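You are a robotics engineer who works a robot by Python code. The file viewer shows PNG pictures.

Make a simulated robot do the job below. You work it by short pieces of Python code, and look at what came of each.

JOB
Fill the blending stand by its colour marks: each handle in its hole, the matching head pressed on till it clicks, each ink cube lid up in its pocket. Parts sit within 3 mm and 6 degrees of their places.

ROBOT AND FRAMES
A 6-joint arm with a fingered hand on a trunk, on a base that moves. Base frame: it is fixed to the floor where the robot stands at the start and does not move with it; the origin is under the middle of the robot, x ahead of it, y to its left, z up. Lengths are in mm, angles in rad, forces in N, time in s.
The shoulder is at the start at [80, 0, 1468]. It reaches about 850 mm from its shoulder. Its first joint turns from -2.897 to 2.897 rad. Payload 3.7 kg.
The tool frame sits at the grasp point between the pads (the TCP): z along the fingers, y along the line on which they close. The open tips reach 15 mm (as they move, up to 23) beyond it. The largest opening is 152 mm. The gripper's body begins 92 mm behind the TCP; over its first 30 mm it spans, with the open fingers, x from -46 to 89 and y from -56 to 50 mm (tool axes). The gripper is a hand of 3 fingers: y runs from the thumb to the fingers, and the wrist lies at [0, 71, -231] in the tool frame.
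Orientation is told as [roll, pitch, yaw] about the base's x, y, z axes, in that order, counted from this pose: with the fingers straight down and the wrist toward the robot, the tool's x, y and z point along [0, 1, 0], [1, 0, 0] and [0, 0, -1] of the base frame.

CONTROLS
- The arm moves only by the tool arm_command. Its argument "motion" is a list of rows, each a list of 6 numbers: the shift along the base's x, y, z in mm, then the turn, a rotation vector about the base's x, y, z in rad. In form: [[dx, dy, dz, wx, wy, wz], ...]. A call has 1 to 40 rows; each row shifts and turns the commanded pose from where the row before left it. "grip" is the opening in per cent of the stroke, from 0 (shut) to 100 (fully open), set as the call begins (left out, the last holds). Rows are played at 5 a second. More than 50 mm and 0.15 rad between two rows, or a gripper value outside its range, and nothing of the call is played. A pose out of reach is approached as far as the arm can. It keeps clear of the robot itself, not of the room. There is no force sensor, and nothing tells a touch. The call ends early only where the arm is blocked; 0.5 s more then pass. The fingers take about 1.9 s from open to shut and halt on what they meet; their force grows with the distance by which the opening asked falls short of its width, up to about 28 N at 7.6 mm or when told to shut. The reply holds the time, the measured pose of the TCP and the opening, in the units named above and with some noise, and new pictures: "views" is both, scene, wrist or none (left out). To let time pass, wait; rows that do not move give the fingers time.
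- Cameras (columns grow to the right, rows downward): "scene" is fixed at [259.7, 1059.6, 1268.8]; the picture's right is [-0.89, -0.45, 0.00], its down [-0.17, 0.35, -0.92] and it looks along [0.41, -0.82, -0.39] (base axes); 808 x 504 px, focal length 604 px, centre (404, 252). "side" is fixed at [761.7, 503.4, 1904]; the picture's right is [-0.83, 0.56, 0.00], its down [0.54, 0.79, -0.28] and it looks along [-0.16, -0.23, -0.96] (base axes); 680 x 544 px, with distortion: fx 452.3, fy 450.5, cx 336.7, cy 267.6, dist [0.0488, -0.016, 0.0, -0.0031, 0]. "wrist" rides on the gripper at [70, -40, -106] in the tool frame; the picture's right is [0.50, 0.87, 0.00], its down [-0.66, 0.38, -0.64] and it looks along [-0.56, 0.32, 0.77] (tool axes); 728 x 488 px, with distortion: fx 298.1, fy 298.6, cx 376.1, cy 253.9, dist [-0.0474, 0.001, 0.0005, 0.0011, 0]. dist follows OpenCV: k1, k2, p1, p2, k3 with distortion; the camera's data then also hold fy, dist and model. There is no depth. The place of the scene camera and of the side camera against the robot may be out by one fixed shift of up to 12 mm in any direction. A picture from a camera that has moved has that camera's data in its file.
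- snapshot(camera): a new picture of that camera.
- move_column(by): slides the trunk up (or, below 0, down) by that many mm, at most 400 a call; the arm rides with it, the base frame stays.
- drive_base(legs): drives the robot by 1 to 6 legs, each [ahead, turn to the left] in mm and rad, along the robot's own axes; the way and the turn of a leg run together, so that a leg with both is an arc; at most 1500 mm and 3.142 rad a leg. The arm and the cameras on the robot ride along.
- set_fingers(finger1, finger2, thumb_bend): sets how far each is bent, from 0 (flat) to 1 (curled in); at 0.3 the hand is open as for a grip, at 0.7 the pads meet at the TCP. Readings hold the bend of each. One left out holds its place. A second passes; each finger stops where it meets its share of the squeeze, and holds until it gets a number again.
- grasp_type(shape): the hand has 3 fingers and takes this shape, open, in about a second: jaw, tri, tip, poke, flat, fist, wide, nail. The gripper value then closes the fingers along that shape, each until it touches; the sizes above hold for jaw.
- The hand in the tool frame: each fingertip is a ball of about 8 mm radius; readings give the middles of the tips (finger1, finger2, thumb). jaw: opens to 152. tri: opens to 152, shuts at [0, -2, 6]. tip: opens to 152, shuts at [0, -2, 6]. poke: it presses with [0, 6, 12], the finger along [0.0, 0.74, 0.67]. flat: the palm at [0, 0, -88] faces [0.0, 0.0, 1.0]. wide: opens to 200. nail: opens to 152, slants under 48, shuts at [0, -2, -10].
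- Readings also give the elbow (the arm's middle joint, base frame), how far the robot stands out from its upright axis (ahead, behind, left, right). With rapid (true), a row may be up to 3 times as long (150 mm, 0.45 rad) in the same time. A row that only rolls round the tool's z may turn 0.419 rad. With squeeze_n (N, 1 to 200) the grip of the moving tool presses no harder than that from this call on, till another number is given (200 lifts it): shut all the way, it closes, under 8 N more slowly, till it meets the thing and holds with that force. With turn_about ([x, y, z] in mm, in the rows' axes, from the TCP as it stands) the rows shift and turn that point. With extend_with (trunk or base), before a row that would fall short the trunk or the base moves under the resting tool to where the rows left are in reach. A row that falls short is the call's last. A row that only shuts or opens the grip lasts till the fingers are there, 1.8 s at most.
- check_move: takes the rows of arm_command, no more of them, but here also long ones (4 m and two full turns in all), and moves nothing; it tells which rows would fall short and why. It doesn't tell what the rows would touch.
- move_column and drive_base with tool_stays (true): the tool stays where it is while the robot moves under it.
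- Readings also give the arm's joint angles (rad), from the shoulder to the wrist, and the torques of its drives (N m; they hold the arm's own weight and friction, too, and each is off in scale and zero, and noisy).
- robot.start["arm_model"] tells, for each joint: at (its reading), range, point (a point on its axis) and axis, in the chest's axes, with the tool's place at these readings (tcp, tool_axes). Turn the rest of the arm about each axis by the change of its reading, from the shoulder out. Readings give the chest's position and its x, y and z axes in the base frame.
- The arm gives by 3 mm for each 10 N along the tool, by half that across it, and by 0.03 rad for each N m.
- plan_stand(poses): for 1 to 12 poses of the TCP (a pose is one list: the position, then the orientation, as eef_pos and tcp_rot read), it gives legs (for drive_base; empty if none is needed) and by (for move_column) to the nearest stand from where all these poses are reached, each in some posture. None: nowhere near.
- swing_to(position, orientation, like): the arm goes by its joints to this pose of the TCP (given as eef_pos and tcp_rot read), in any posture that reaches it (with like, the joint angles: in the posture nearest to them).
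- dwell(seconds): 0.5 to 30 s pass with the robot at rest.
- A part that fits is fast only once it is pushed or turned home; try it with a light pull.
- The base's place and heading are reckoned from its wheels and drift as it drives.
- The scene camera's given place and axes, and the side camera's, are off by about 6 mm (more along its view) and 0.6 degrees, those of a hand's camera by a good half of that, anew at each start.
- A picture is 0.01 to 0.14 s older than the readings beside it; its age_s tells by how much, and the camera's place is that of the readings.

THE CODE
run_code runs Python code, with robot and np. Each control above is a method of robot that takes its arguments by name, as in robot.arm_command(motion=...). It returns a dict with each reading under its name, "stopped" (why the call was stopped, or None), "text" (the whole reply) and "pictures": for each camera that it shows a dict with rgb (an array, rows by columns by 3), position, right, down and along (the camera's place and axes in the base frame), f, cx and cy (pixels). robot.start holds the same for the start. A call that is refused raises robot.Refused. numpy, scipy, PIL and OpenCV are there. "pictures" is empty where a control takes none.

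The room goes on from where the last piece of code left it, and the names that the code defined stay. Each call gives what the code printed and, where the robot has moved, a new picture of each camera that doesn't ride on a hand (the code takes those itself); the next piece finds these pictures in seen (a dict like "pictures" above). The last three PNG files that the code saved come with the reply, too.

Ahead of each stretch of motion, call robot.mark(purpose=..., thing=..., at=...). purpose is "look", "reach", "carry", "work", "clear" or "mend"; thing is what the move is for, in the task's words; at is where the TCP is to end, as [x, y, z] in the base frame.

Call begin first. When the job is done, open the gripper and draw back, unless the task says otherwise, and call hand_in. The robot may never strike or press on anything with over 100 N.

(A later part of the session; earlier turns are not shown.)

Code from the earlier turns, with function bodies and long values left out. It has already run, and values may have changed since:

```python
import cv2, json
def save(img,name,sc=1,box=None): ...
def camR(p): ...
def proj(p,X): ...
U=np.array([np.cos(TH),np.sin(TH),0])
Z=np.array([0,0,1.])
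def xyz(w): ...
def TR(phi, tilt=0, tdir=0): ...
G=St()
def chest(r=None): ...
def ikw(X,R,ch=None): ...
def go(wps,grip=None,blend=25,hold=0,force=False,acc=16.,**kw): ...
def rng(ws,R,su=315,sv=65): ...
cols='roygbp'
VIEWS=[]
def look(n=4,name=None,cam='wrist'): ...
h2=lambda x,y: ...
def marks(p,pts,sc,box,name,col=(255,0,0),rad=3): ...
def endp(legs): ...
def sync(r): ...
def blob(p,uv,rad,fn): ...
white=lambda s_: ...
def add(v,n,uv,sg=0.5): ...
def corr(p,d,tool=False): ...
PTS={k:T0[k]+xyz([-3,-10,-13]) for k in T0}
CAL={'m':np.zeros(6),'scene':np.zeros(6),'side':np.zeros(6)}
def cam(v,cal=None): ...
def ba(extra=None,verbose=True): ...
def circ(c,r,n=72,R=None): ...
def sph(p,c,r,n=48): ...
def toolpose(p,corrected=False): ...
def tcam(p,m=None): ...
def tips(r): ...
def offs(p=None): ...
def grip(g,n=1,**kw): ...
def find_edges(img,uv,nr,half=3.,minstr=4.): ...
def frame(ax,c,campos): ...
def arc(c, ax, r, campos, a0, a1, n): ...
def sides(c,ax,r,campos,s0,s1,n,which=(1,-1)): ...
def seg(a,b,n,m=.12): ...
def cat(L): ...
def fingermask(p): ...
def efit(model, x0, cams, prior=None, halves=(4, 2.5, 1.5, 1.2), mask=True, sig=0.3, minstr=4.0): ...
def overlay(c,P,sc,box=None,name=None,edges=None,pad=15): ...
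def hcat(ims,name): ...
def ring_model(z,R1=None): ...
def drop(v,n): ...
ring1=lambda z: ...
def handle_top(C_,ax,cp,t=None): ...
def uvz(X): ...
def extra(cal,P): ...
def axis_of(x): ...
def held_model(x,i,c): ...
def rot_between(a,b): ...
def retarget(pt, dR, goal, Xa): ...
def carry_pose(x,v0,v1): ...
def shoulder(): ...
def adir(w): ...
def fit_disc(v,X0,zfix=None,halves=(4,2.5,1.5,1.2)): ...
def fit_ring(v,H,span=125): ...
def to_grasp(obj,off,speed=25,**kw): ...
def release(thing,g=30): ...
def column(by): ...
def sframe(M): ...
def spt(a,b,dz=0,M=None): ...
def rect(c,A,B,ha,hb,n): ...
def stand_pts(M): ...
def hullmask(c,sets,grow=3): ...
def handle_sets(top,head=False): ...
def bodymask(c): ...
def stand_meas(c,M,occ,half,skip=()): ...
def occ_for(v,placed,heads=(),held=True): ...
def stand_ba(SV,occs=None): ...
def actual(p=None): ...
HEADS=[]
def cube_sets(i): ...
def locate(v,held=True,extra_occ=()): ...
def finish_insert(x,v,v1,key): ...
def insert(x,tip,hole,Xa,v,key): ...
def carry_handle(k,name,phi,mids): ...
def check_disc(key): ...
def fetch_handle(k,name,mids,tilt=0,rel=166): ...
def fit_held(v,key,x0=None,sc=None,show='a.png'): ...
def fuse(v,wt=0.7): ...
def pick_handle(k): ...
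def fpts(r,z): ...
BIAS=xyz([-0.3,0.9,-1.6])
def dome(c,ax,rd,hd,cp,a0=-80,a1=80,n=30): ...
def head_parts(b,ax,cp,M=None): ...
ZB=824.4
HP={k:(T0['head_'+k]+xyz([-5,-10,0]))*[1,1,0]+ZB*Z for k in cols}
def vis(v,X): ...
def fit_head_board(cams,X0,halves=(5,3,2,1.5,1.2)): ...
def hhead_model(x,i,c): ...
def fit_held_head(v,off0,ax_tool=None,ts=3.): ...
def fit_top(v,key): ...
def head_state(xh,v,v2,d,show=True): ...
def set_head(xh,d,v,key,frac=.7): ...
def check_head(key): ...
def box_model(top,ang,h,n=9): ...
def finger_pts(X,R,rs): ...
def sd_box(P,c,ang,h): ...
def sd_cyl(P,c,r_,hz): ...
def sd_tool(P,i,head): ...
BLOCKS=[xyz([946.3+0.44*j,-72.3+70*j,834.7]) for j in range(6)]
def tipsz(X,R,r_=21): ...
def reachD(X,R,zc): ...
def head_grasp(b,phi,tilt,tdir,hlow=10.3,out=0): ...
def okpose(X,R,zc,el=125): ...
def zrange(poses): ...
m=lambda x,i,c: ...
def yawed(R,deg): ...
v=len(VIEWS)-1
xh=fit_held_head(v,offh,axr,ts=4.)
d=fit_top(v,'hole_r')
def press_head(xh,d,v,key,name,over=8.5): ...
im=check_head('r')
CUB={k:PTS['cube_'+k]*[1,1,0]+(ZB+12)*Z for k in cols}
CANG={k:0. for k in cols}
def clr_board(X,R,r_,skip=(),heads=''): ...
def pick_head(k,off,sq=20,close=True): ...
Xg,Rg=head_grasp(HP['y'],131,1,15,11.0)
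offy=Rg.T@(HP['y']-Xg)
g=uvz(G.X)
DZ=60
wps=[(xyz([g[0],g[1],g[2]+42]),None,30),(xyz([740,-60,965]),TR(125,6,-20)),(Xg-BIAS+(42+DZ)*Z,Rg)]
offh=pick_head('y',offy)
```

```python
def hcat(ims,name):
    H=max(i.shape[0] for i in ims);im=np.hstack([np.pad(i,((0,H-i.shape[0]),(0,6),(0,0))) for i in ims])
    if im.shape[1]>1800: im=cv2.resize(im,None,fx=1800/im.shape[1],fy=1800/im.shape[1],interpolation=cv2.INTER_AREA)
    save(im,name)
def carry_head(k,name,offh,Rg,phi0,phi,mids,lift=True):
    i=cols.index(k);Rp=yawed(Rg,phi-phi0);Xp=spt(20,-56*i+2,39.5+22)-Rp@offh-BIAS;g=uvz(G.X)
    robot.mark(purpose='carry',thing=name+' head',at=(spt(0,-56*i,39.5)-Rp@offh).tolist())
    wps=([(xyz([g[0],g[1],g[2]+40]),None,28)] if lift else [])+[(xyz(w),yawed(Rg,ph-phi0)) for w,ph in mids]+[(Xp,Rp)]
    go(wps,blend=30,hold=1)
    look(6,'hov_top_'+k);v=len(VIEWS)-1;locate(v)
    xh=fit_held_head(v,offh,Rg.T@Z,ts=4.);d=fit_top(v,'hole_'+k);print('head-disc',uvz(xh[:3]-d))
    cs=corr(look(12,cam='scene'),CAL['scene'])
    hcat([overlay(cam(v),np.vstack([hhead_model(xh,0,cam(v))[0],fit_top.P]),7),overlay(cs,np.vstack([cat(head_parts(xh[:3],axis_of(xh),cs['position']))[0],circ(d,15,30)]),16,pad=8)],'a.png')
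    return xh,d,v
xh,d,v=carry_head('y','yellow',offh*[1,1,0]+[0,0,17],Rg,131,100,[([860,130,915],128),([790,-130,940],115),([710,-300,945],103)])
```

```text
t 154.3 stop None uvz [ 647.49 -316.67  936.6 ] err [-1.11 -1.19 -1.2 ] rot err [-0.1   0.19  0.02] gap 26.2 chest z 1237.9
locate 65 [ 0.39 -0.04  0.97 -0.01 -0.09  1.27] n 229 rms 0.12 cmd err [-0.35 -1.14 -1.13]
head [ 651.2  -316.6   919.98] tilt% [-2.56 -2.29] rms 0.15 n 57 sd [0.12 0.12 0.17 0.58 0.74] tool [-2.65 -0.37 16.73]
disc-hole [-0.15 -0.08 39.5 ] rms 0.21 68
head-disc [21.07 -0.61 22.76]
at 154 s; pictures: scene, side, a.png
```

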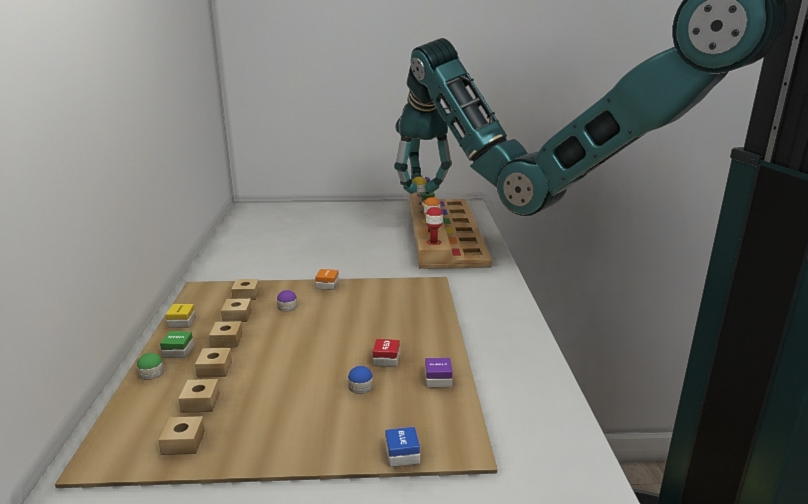

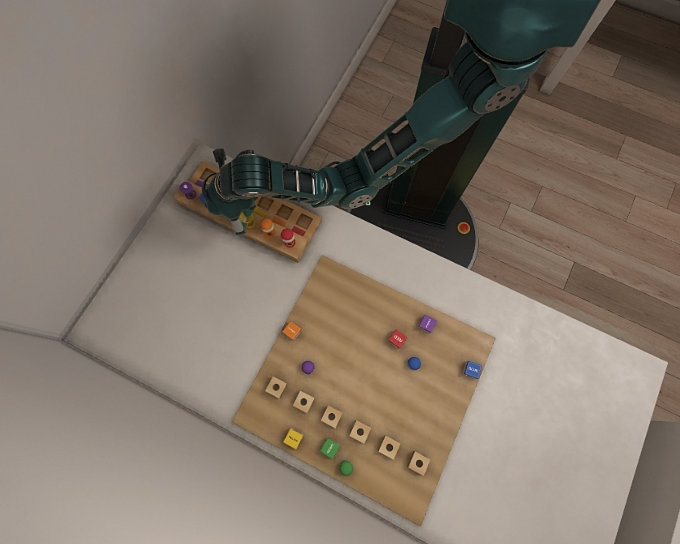

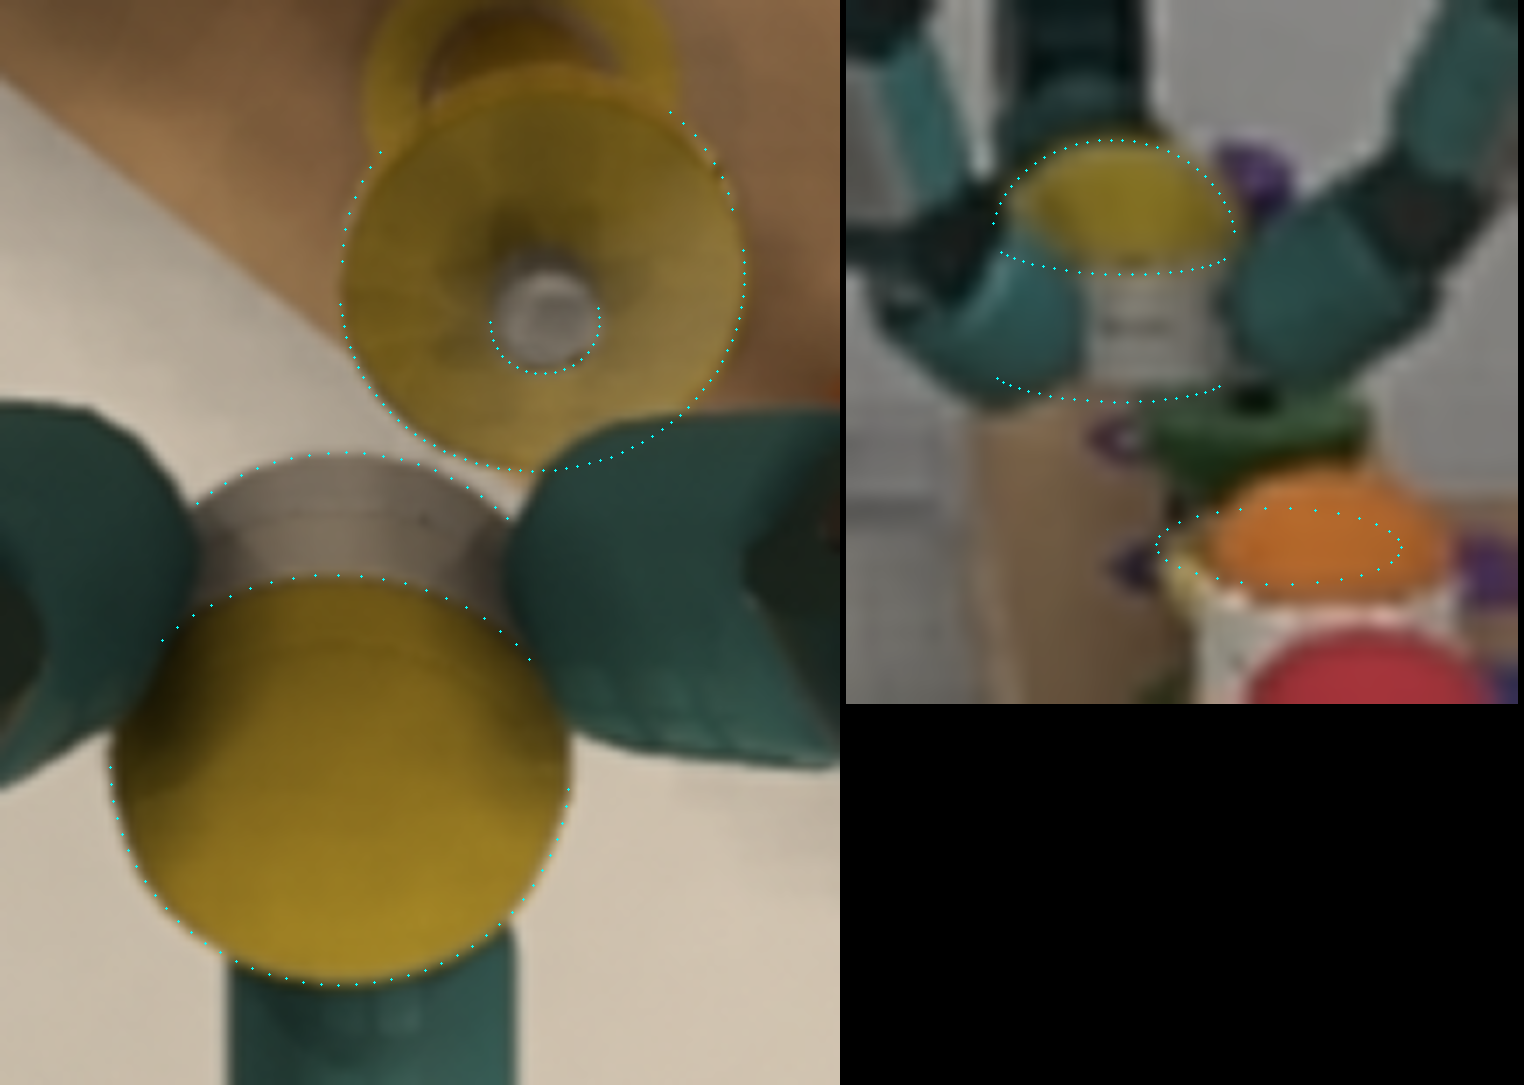

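```python
set_head.__defaults__=(0.3,)
press_head(xh,d,v,'y','yellow')
```

```text
t 155.6 stop None uvz [ 627.3  -314.77  923.4 ] err [-0.37 -0.02  0.33] rot err [-0.19  0.06  0.01] gap 26.7 chest z 1237.9
locate 66 [-0.01 -0.95 -0.58  0.14  0.11 -0.35] n 240 rms 0.14 cmd err [-0.69 -0.58 -0.95]
left [ 0.34 -0.52 -8.18]
base-disc (if no slip) [-0.34  0.52  8.18] slip up,right [0.   0.08] rms 0.36
t 157.5 stop None uvz [ 627.06 -316.24  911.9 ] err [-0.91 -1.02  5.51] rot err [-0.32 -0.41  0.19] gap 27.4 chest z 1236.9
torque [ 0.41 -5.26 -0.06 -2.33  0.27 -0.33  0.01]
locate 67 [-0.21  0.46 -0.65  0.09  0.52 -0.28] n 227 rms 0.12 cmd err [ 0.17 -0.95  5.1 ]
base-disc (if no slip) [ 0.89 -0.4  -2.44] slip up,right [0.87 0.01] rms 0.27
t 158.8 stop None uvz [ 627.76 -315.37  919.3 ] err [-0.21 -0.15 -0.59] rot err [-0.11  0.05  0.13] gap 27.5 chest z 1237.5
locate 68 [-0.94  0.44  0.24  0.02  0.16  0.27] n 233 rms 0.14 cmd err [ 0.12 -0.73 -0.89]
base-disc (if no slip) [ 0.77 -0.08  5.06] slip up,right [0.12 0.04] rms 0.34
at 159 s; pictures: scene, side, a.png
```

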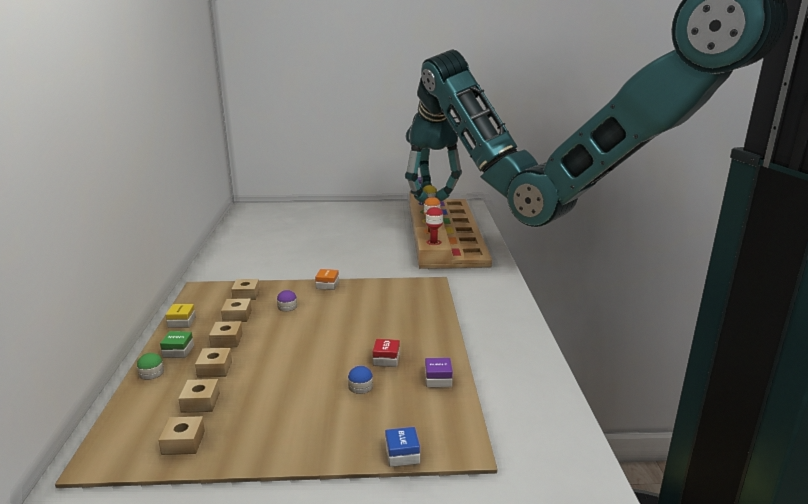

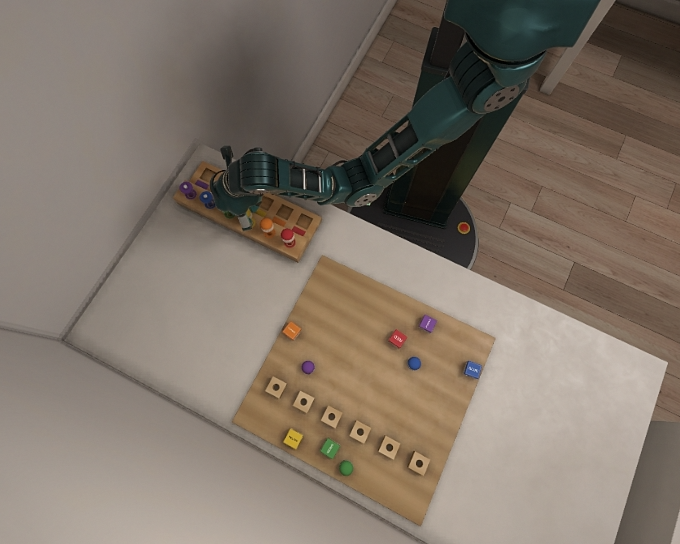

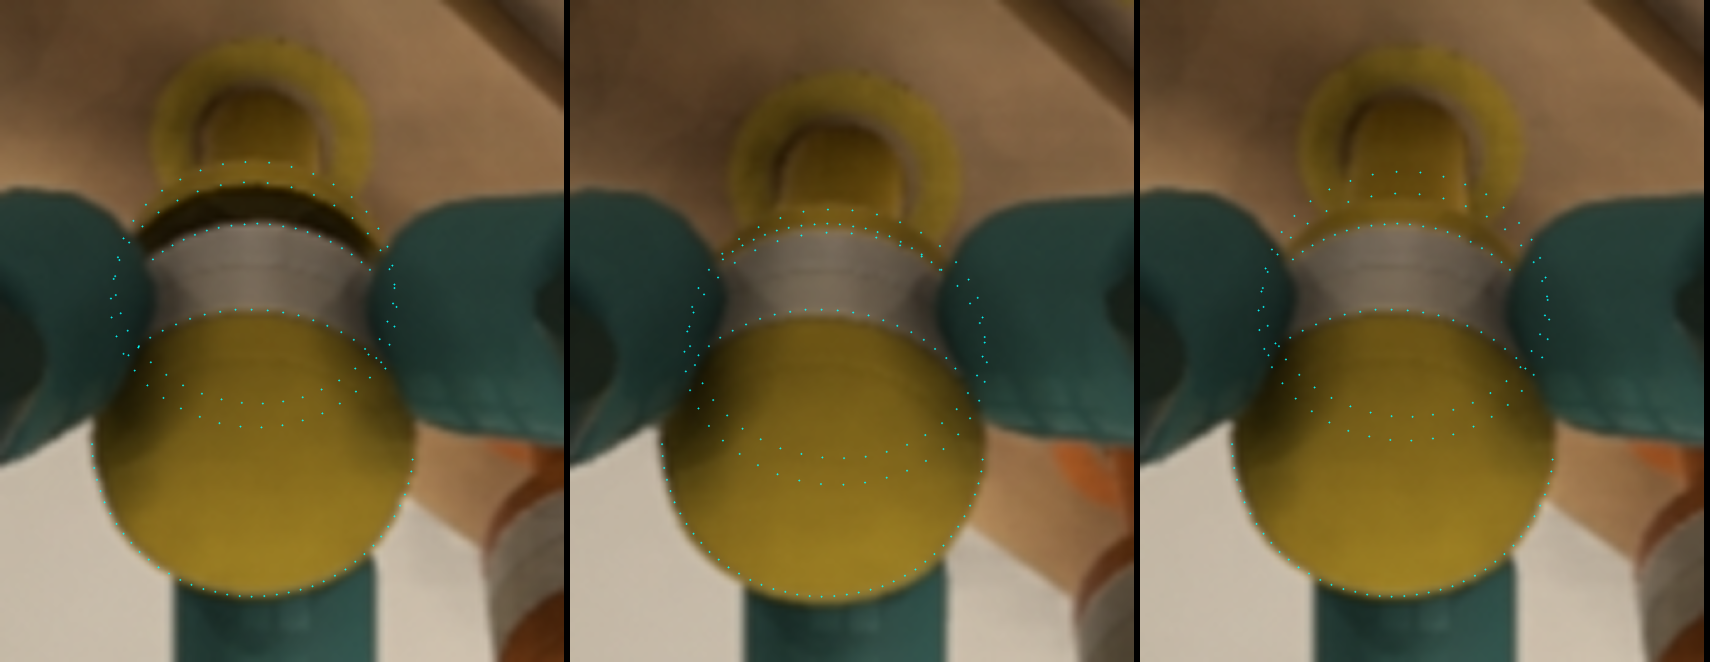

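```python
r=go([(G.X+[0,0,-5.6],None,5)],blend=0)
release('yellow head',28);HEADS.append(2);im=check_head('y')
sdB=look(12,cam='side');scB=look(12,cam='scene');cd=corr(sdB,CAL['side']);cs=corr(scB,CAL['scene'])
ZC=848.
def top_model(x,i,c): return box_model(np.array([x[0],x[1],x[2]]),x[3],x[4])
ims=[]
for k in cols:
    best=None
    for a0 in(-15,-8,0,8,15):
        x=efit(lambda x,i,c:box_model(np.array([x[0],x[1],ZC]),x[2],x[3]),[*PTS['cube_'+k][:2],a0,16],[cd],halves=(2,1.5,1.2),mask=False)
        if best is None or efit.rms<best[0]: best=(efit.rms,x)
    x=best[1];CUB[k]=np.array([x[0],x[1],ZB+12]);CANG[k]=x[2];print(k,uvz(CUB[k]),x[2:],best[0]);ims.append(overlay(cd,box_model(np.array([x[0],x[1],ZC]),x[2],x[3])[0],9,pad=6))
hcat(ims,'a.png')
names={p['name']:i for i,p in enumerate(VIEWS)}
def visc(v,X):
    c=cam(v);d=(X-c['position'])@c['along']
    if d<50: return False
    uv=proj(c,circ(X+12*Z,22,8));m=bodymask(c)
    return sum(3<a<724 and 3<b<484 and not m[int(b),int(a)] for a,b in uv)>=7 and np.linalg.norm(X-c['position'])<380
for k in cols: print(k,[(v,VIEWS[v]['name']) for v in range(2,len(VIEWS)) if visc(v,CUB[k])])
hcat([marks(scB,[],14,(378,420,428,472),None),marks(scB,[],14,(366,332,408,372),None),marks(scB,[],14,(418,350,460,394),None)],'b.png')
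```

```text
t 159.7 stop None uvz [ 627.66 -314.74  914.7 ] err [-0.31  0.48  0.41] rot err [-0.11  0.05  0.13] gap 27.5 chest z 1237.5
t 160.8 stop None uvz [ 627.47 -314.87  914.6 ] err [-0.5   0.35  0.31] rot err [-0.11  0.05  0.13] gap 42.5 chest z 1237.5
[[25.4, 14.9, 6.4], [-24.4, 14.1, 6.5], [-0.3, -29.7, 5.6]] [0.59, 0.59, 0.59]
locate 69 [ 0.07 -0.05 -0.44 -0.19  0.54  0.04] n 227 rms 0.13 cmd err [ 0.17 -0.84 -0.83]
head base - hole [ 0.18  0.05 38.63] rms 0.23
r [725.74 129.54 836.4 ] [-10.13  15.36] 0.22638814241023067
o [ 817.76 -100.4   836.4 ] [-10.38  15.5 ] 0.08465948957638064
y [1024.21   13.29  836.4 ] [-1.19 15.76] 0.06619649469493011
g [1006.25   93.87  836.4 ] [-4.07 15.22] 0.17085723783160608
b [713.76 310.38 836.4 ] [ 6.53 15.3 ] 0.21918365986315327
p [661.61 178.13 836.4 ] [-1.92 15.33] 0.1082438237205686
r [(2, 'col'), (25, 'hov_hg')]
o [(6, 'hov_hole_r'), (7, 'near_hole_r'), (8, 'in_hole_r'), (9, 'rel_r'), (18, 'hov_hy'), (19, 'at_hy'), (20, 'grip_hy'), (57, 'hov_top_r'), (58, 'near_top_r'), (59, 'press_r'), (60, 'pull_r'), (61, 'rel_head_r')]
y []
g [(18, 'hov_hy'), (19, 'at_hy'), (20, 'grip_hy'), (39, 'hov_hp'), (40, 'at_hp')]
b [(62, 'hov_head_y')]
p [(26, 'at_hg'), (27, 'grip_hg'), (45, 'hov_head_o'), (46, 'at_head_o'), (47, 'grip_head_o')]
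at 161 s; pictures: scene, side, a.png, b.png
```

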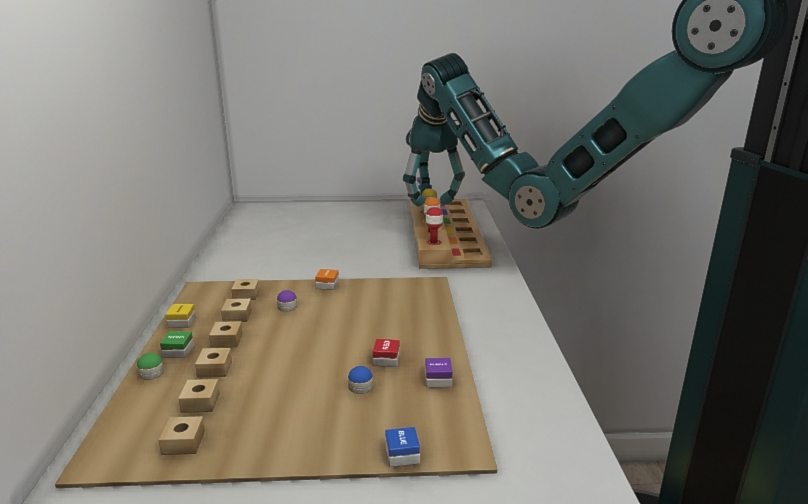

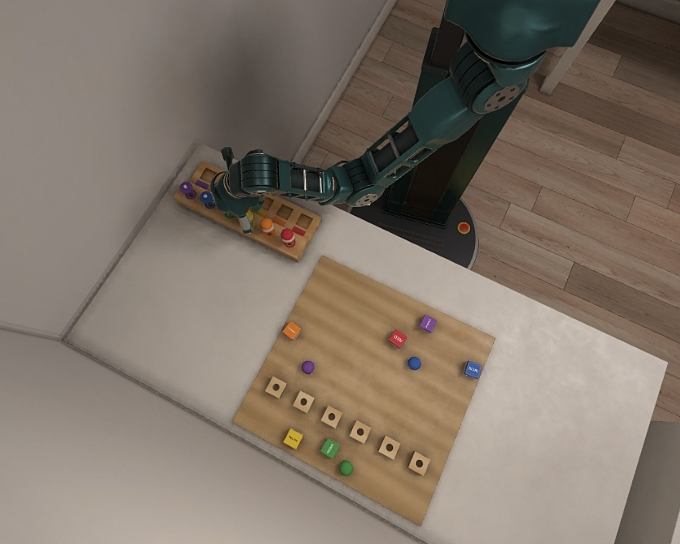

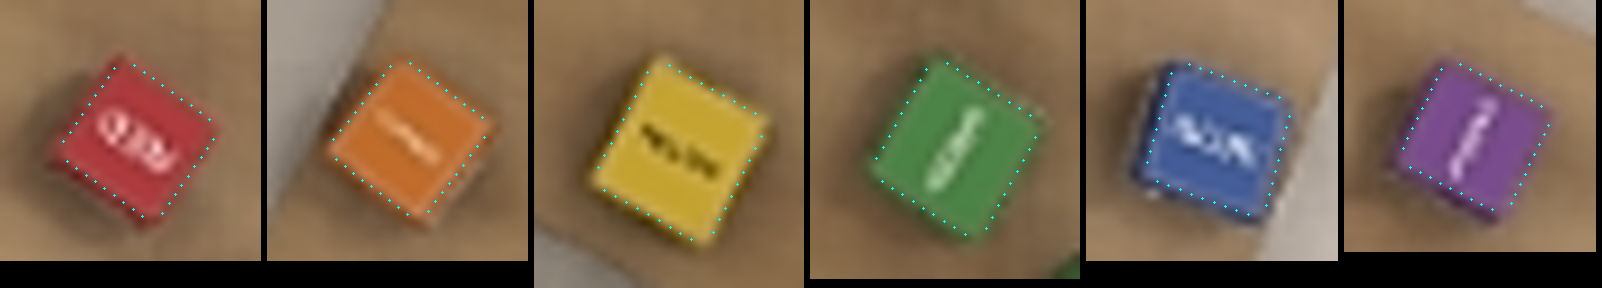

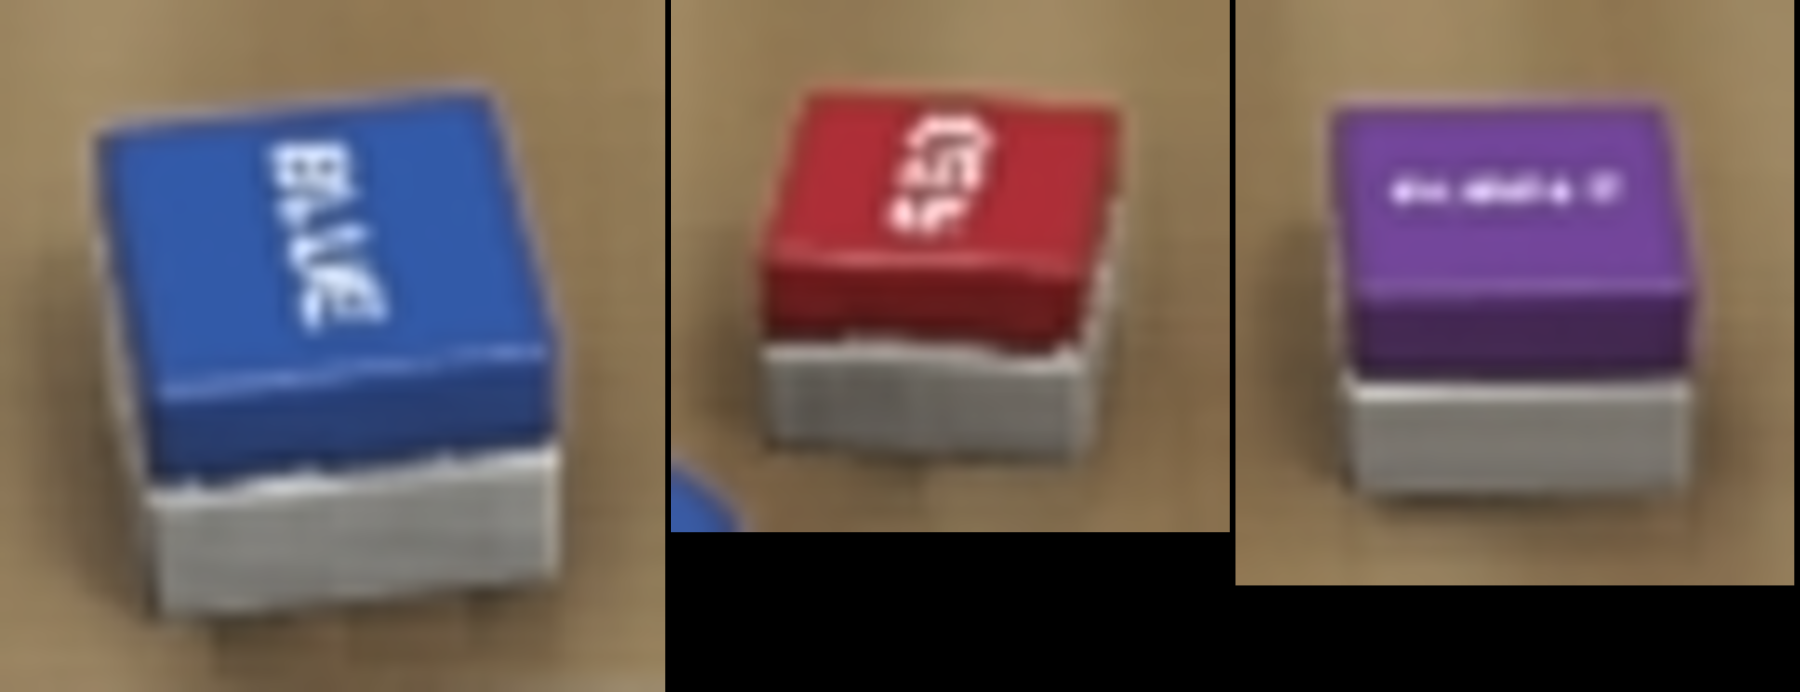

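```python
c0,A0=chest();print(shoulder())
for phi in(148,150,152,154):
  for tdir in(-10,-5,0,7):
    for tilt in np.arange(8,22,.1):
        X,R=head_grasp(HP['g'],phi,tilt,tdir,hlow=9.8)
        if reachD(X,R,1065)<603: break
    P,rad=finger_pts(X,R,[27]*3)
    print('green',phi,tdir,round(tilt,1),tipsz(X,R)-ZB,'clr',clr_board(X,R,27),clr_board(X,R,21),'umax',round((P@U+rad).max()),ikw(X,R,(c0*[1,1,0]+1065*Z,A0)))
Xg,Rg=head_grasp(HP['g'],151,16.7,0,hlow=9.8);offg=Rg.T@(HP['g']-Xg)
for phi in(80,90,100,110):
    R=yawed(Rg,phi-151);X=spt(0,-168,39.5)-R@offg;P,rad=finger_pts(X-3*Z,R,[29]*3)
    print(phi,zrange([(X-8*Z,R),(X+25*Z+20*U,R)]),round((sd_tool(P,2,True)-rad).min(),1),round((sd_tool(P,4,False)-rad).min(),1))
```

```text
[ 309.56   55.86 1237.5 ]
green 148 -10 18.5 [ 9.8  14.12 21.23] clr 3.2 4.0 umax 1066 [-0.05  1.33  0.    0.48 -0.67 -1.04 -2.2 ]
green 148 -5 17.8 [ 9.8  14.85 20.9 ] clr 2.9 3.6 umax 1066 [-0.04  1.33  0.    0.48 -0.64 -1.04 -2.21]
green 148 0 17.3 [ 9.8  15.53 20.61] clr 2.6 3.3 umax 1066 [-0.03  1.33  0.    0.48 -0.6  -1.04 -2.22]
green 148 7 16.9 [ 9.8  16.45 20.24] clr 2.2 2.8 umax 1067 [-0.02  1.34  0.    0.48 -0.55 -1.04 -2.23]
green 150 -10 18.0 [ 9.8  13.64 20.87] clr 1.8 2.7 umax 1067 [-0.05  1.33  0.    0.48 -0.65 -1.03 -2.24]
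green 150 -5 17.3 [ 9.8  14.37 20.58] clr 1.5 2.4 umax 1067 [-0.04  1.33  0.    0.48 -0.61 -1.03 -2.25]
green 150 0 16.8 [ 9.8  15.06 20.31] clr 1.2 2.0 umax 1068 [-0.03  1.34  0.    0.47 -0.58 -1.03 -2.26]
green 150 7 16.5 [ 9.8  16.02 20.05] clr 0.7 1.6 umax 1068 [-0.01  1.34  0.    0.48 -0.53 -1.03 -2.27]
green 152 -10 17.5 [ 9.8  13.18 20.5 ] clr 0.4 1.5 umax 1068 [-0.04  1.33  0.    0.48 -0.62 -1.02 -2.29]
green 152 -5 16.8 [ 9.8  13.91 20.23] clr 0.0 1.1 umax 1068 [-0.03  1.33  0.    0.47 -0.59 -1.01 -2.29]
green 152 0 16.4 [ 9.8  14.62 20.06] clr -0.3 0.8 umax 1069 [-0.02  1.34  0.    0.48 -0.55 -1.02 -2.3 ]
green 152 7 16.0 [ 9.8  15.55 19.79] clr -0.8 0.4 umax 1070 [-0.01  1.34  0.    0.47 -0.51 -1.01 -2.32]
green 154 -10 17.0 [ 9.8  12.73 20.12] clr -1.1 0.3 umax 1069 [-0.04  1.33  0.    0.48 -0.6  -1.   -2.33]
green 154 -5 16.4 [ 9.8  13.48 19.94] clr -1.5 -0.0 umax 1070 [-0.03  1.33  0.    0.48 -0.56 -1.   -2.34]
green 154 0 16.0 [ 9.8  14.19 19.8 ] clr -1.9 -0.4 umax 1070 [-0.02  1.34  0.    0.48 -0.53 -1.   -2.35]
green 154 7 15.7 [ 9.8  15.16 19.63] clr -2.3 -0.8 umax 1071 [-0.01  1.34  0.    0.48 -0.49 -1.01 -2.36]
80 (1220, 1470) 15.0 15.0
90 (1230, 1470) 18.5 14.5
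100 (1230, 1470) 12.7 15.0
110 (1230, 1470) 6.8 16.4
at 161 s; pictures: none, as the robot has not moved
```

```python
BIAS=xyz([-0.2,0.3,-0.5])
Xg,Rg=head_grasp(HP['g'],149,17.,3,hlow=10.);offg=Rg.T@(HP['g']-Xg);print(reachD(Xg,Rg,1066),clr_board(Xg,Rg,27),tipsz(Xg,Rg)-ZB)
robot.mark(purpose='reach',thing='green head',at=Xg.tolist())
g=uvz(G.X);DZ=171
wps=[(xyz([g[0],g[1],g[2]+42]),None,30),(xyz([770,-200,1000]),TR(112,4,-25)),(xyz([940,50,1045]),TR(140,13,0)),(Xg-BIAS+(45+DZ)*Z,Rg)]
r=go(wps,blend=30,grip=25.5)
r=column(-DZ)
p=look(6,'hov_head_g');v=len(VIEWS)-1;fuse(v,.5);b=fit_head_board([cam(v)],HP['g']);print(uvz(b),efit.rms,uvz(HP['g']));P1=fit_head_board.P
m=lambda x,i,c:cat(head_parts(x[:3],Z,c['position']));xx=efit(m,b,[cam(v)],halves=(2,1.5,1.2),minstr=2);print('free z',uvz(xx))
xc=efit(lambda x,i,c:box_model(np.array([x[0],x[1],ZC]),x[2],x[3]),[*CUB['g'][:2],CANG['g'],15.5],[cam(v)],halves=(4,2,1.3));print('cube',uvz([xc[0],xc[1],0]),xc[2:],efit.rms)
overlay(cam(v),np.vstack([P1,box_model(np.array([xc[0],xc[1],ZC]),xc[2],xc[3])[0]]),5,name='a.png',box=(270,40,550,300))
```

```text
602.3272847202323 1.7 [10.   15.95 20.61]
t 164.9 stop None uvz [1026.4   141.46 1062.2 ] err [ 1.15 -0.75  0.04] rot err [ 0.03 -0.07  0.12] gap 39.0 chest z 1237.5
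t 167.7 stop None uvz [1025.56  141.81  892.  ] err [ 0.32 -0.4   0.84] rot err [ 0.09 -0.07  0.13] gap 39.0 chest z 1071.2
[1026.47  142.44  824.4 ] 0.17349691523063665 [1026.8  142.6  824.4]
free z [1026.55  142.6   824.07]
cube [1006.24   93.34    0.  ] [-5.2  15.87] 0.23315313381874966
at 168 s; pictures: scene, side, a.png
```

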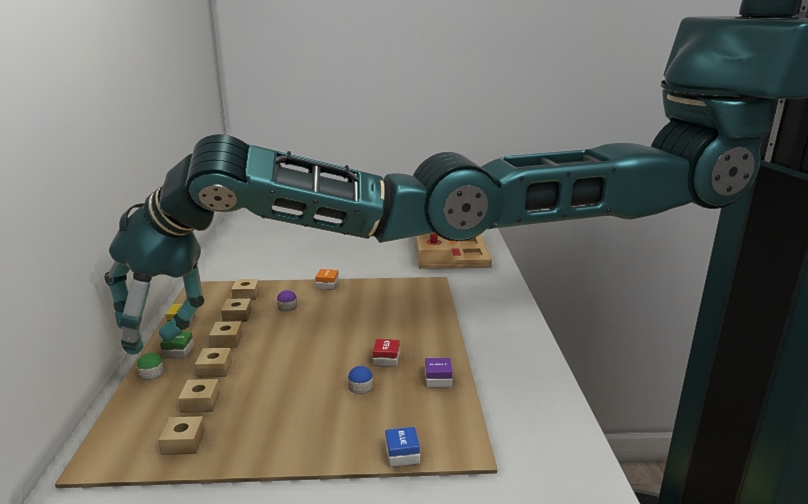

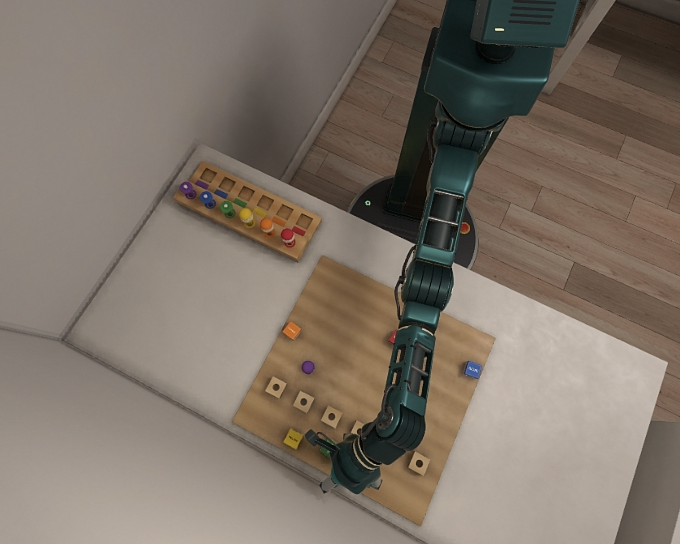

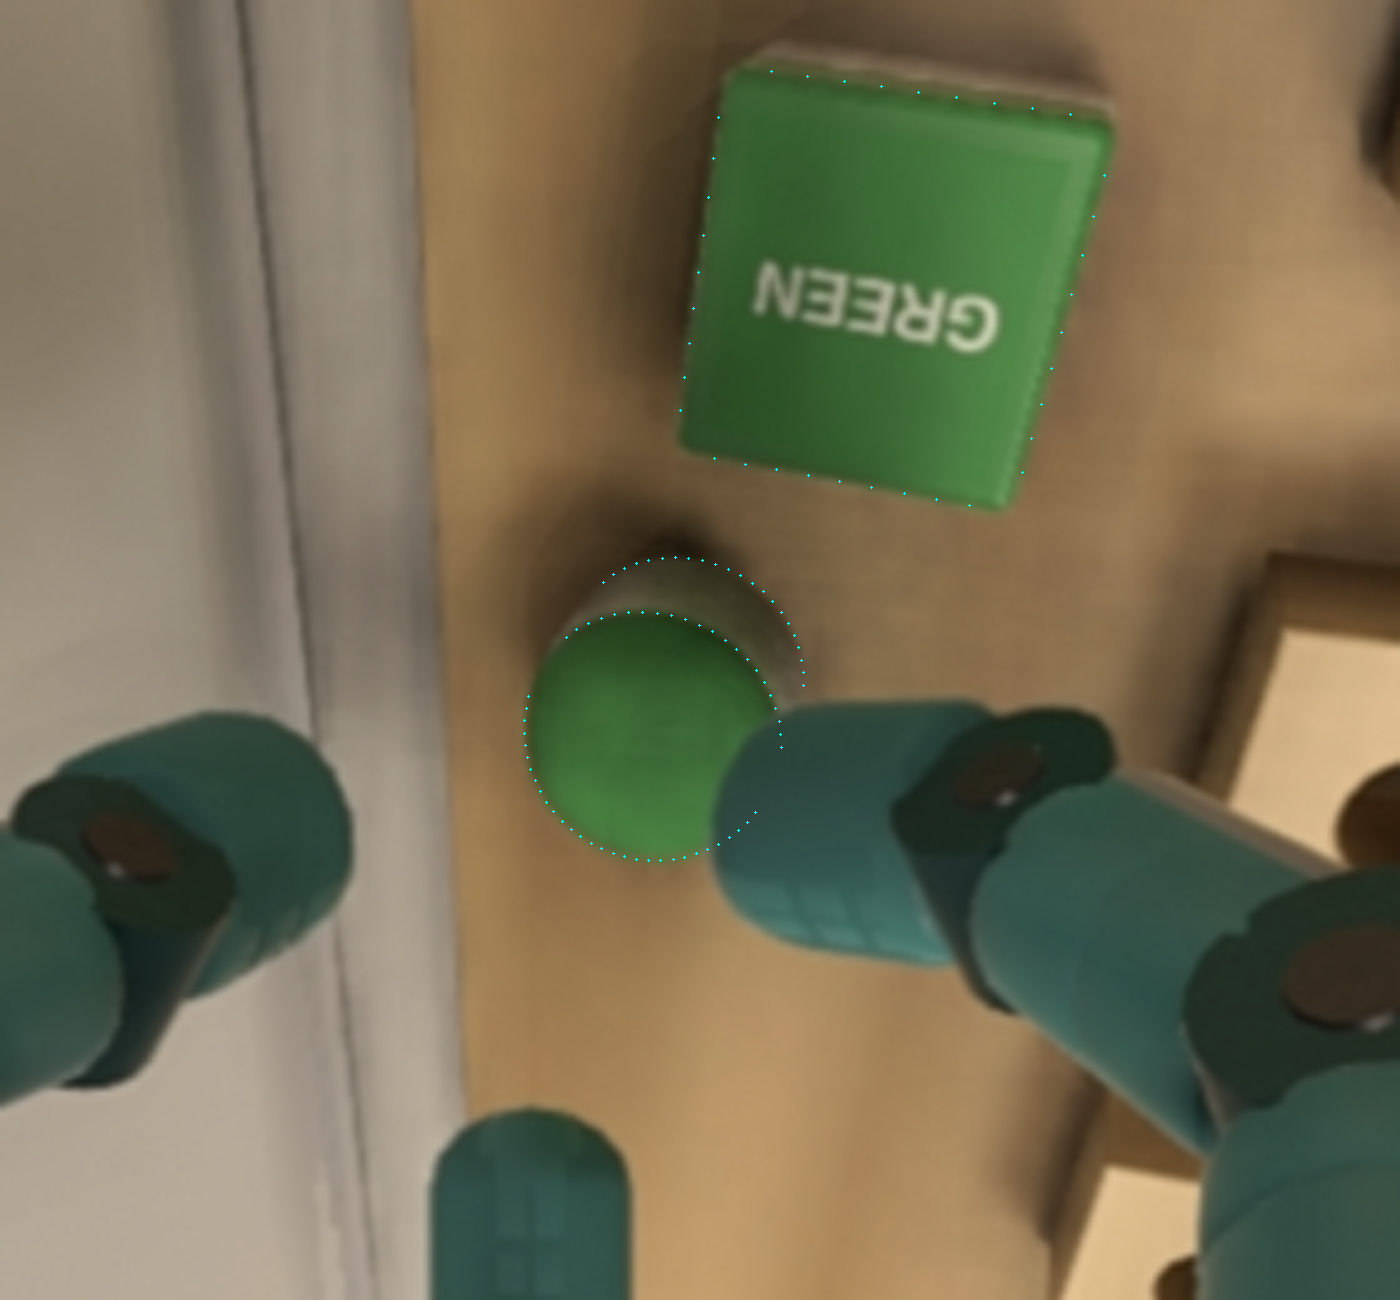

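```python
VIEWS.pop();CAL.pop(v,None)
_f=fuse
def fuse(v,wt=0.55):
    p=VIEWS[v];X,R=toolpose(p);d=wt*(p['cmd'][0]+BIAS-X);CAL[v]=np.concatenate([camR(p)@d,np.zeros(3)])
offh=pick_head('g',offg);print(offh,offg)
save(look(8,cam='scene')['rgb'],'b.png',8,(100,310,220,400))
```

```text
[1026.43  142.48  824.4 ] 0.17429166640931915 [1026.8  142.6  824.4]
t 168.9 stop None uvz [1024.47  142.53  846.9 ] err [0.07 0.11 0.76] rot err [-0.03 -0.18  0.16] gap 39.0 chest z 1071.3
in tool [ 2.    4.88 22.83] 0.2517430483465983
t 170.0 stop None uvz [1024.81  141.89  845.7 ] err [ 0.4  -0.53 -0.44] rot err [-0.07  0.05  0.15] gap 27.9 chest z 1071.2
[[16.9, 10.0, 5.0], [-17.7, 9.9, 5.5], [0.0, -20.4, 5.1]] [0.65, 0.64, 0.63]
head [1027.95  144.65  824.01] tilt% [-1.83 -1.88] rms 0.19 n 48 sd [0.16 0.18 0.22 1.05 0.43] tool [-0.15  3.93 21.54]
[-0.15  3.93 21.54] [ 2.54  3.76 20.84]
at 170 s; pictures: scene, side, a.png, b.png
```

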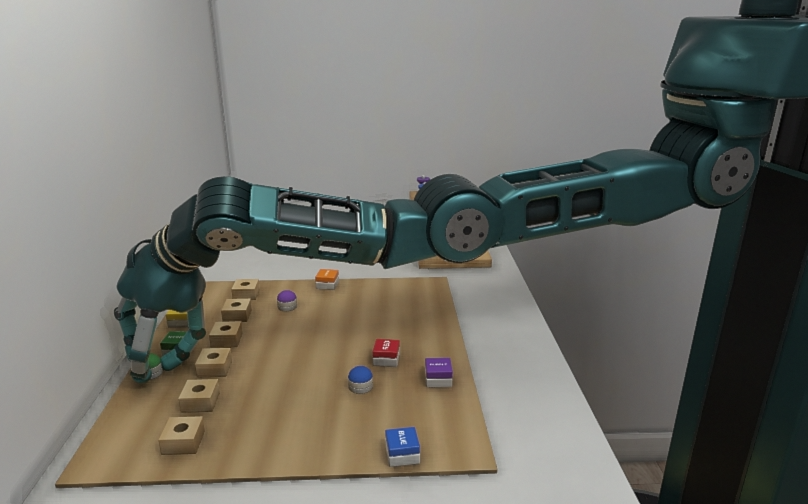

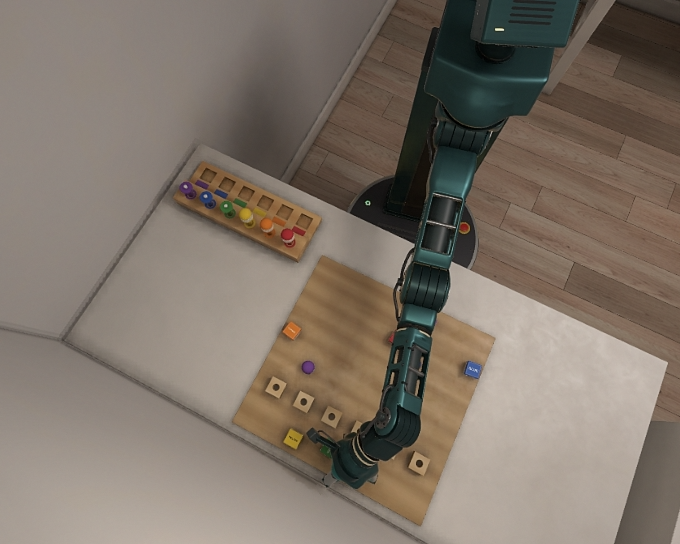

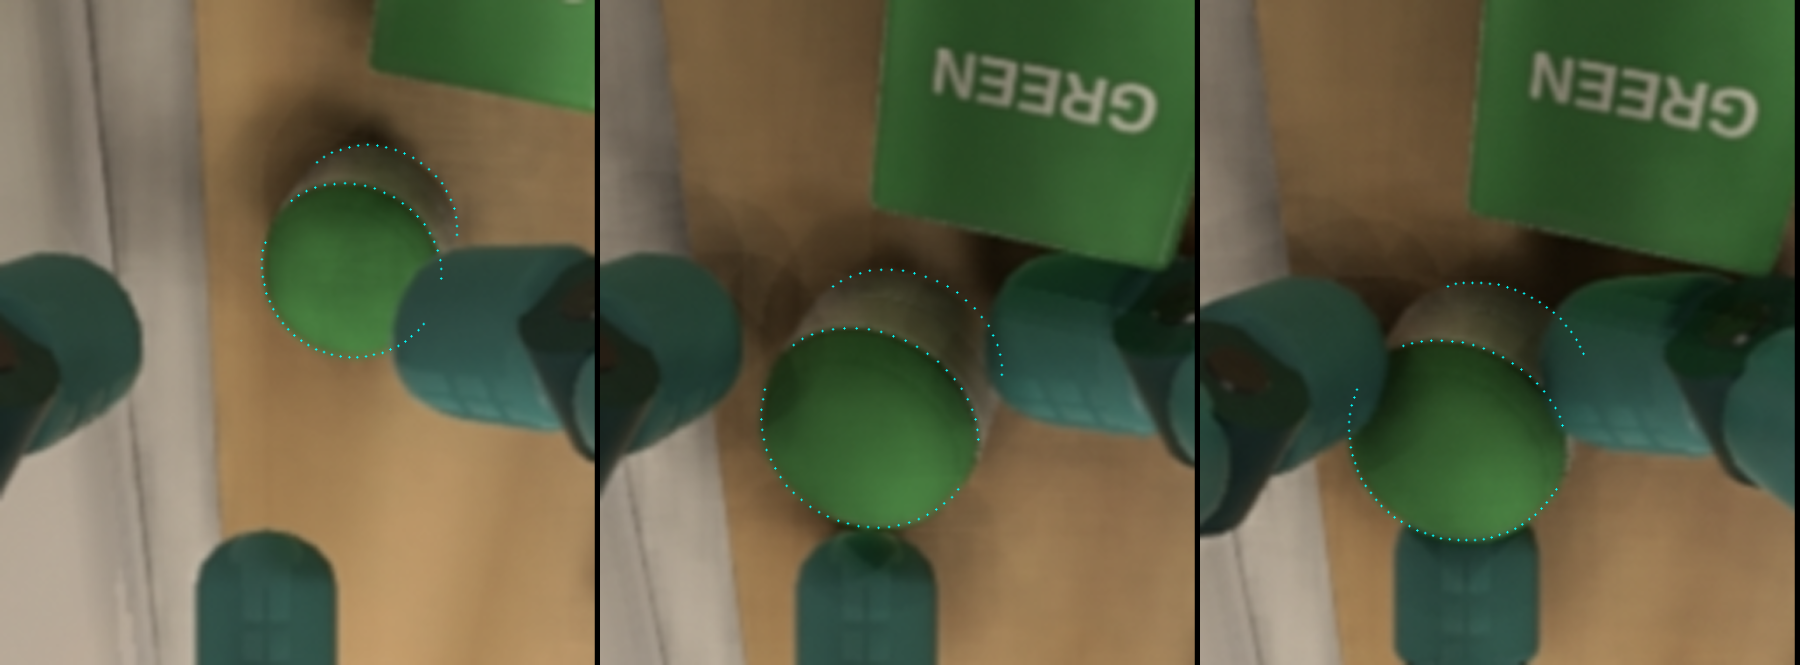

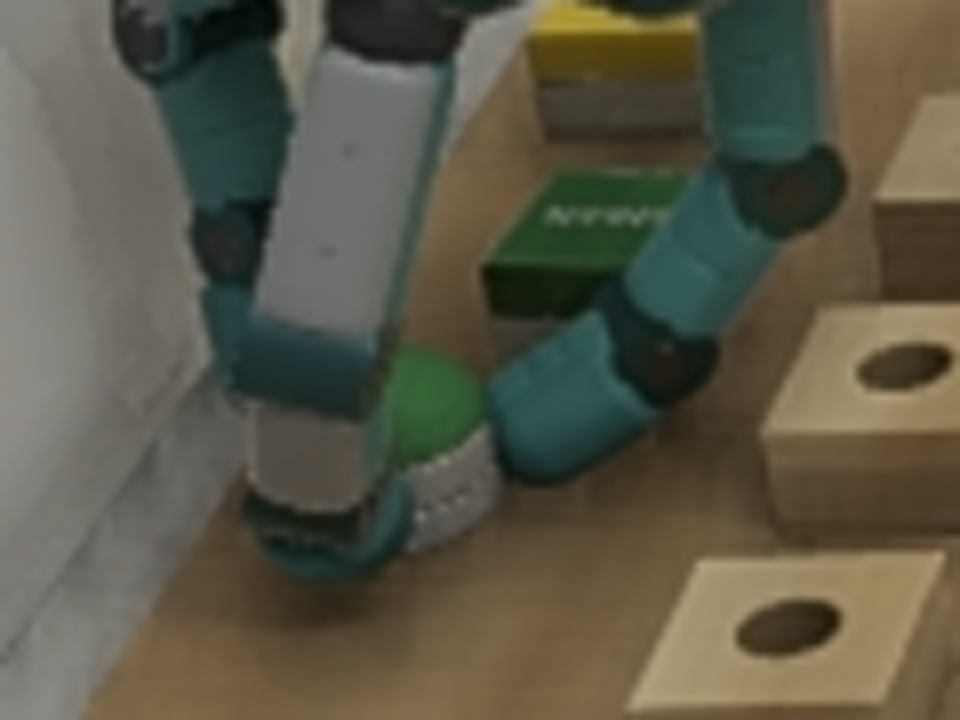

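```python
robot.mark(purpose='carry',thing='green head',at=(spt(0,-168,39.5)-yawed(Rg,95-149)@offh).tolist())
r=column(208)
BIAS=xyz([-0.2,-0.3,-1.0])
xh,d,v=carry_head('g','green',offh,Rg,149,95,[([880,-90,1010],130),([715,-350,955],100)],lift=False)
```

```text
t 173.0 stop None uvz [1025.63  143.37 1053.1 ] err [ 1.22  0.96 -1.04] rot err [ 0.03 -0.07  0.18] gap 27.8 chest z 1274.5
t 177.2 stop None uvz [ 646.46 -369.44  942.4 ] err [ 0.57 -0.65  0.64] rot err [-0.17  0.24  0.24] gap 27.9 chest z 1274.5
locate 73 [ 0.98  0.27  0.7   0.46  0.24 -0.41] n 267 rms 0.17 cmd err [ 0.67 -0.25 -0.82]
head [ 651.23 -370.44  918.95] tilt% [-5.36  1.26] rms 0.15 n 45 sd [0.21 0.13 0.23 0.63 0.95] tool [-0.94  3.67 22.2 ]
disc-hole [-0.38  0.19 39.5 ] rms 0.2 70
head-disc [22.09  1.28 21.72]
at 177 s; pictures: scene, side, a.png
```

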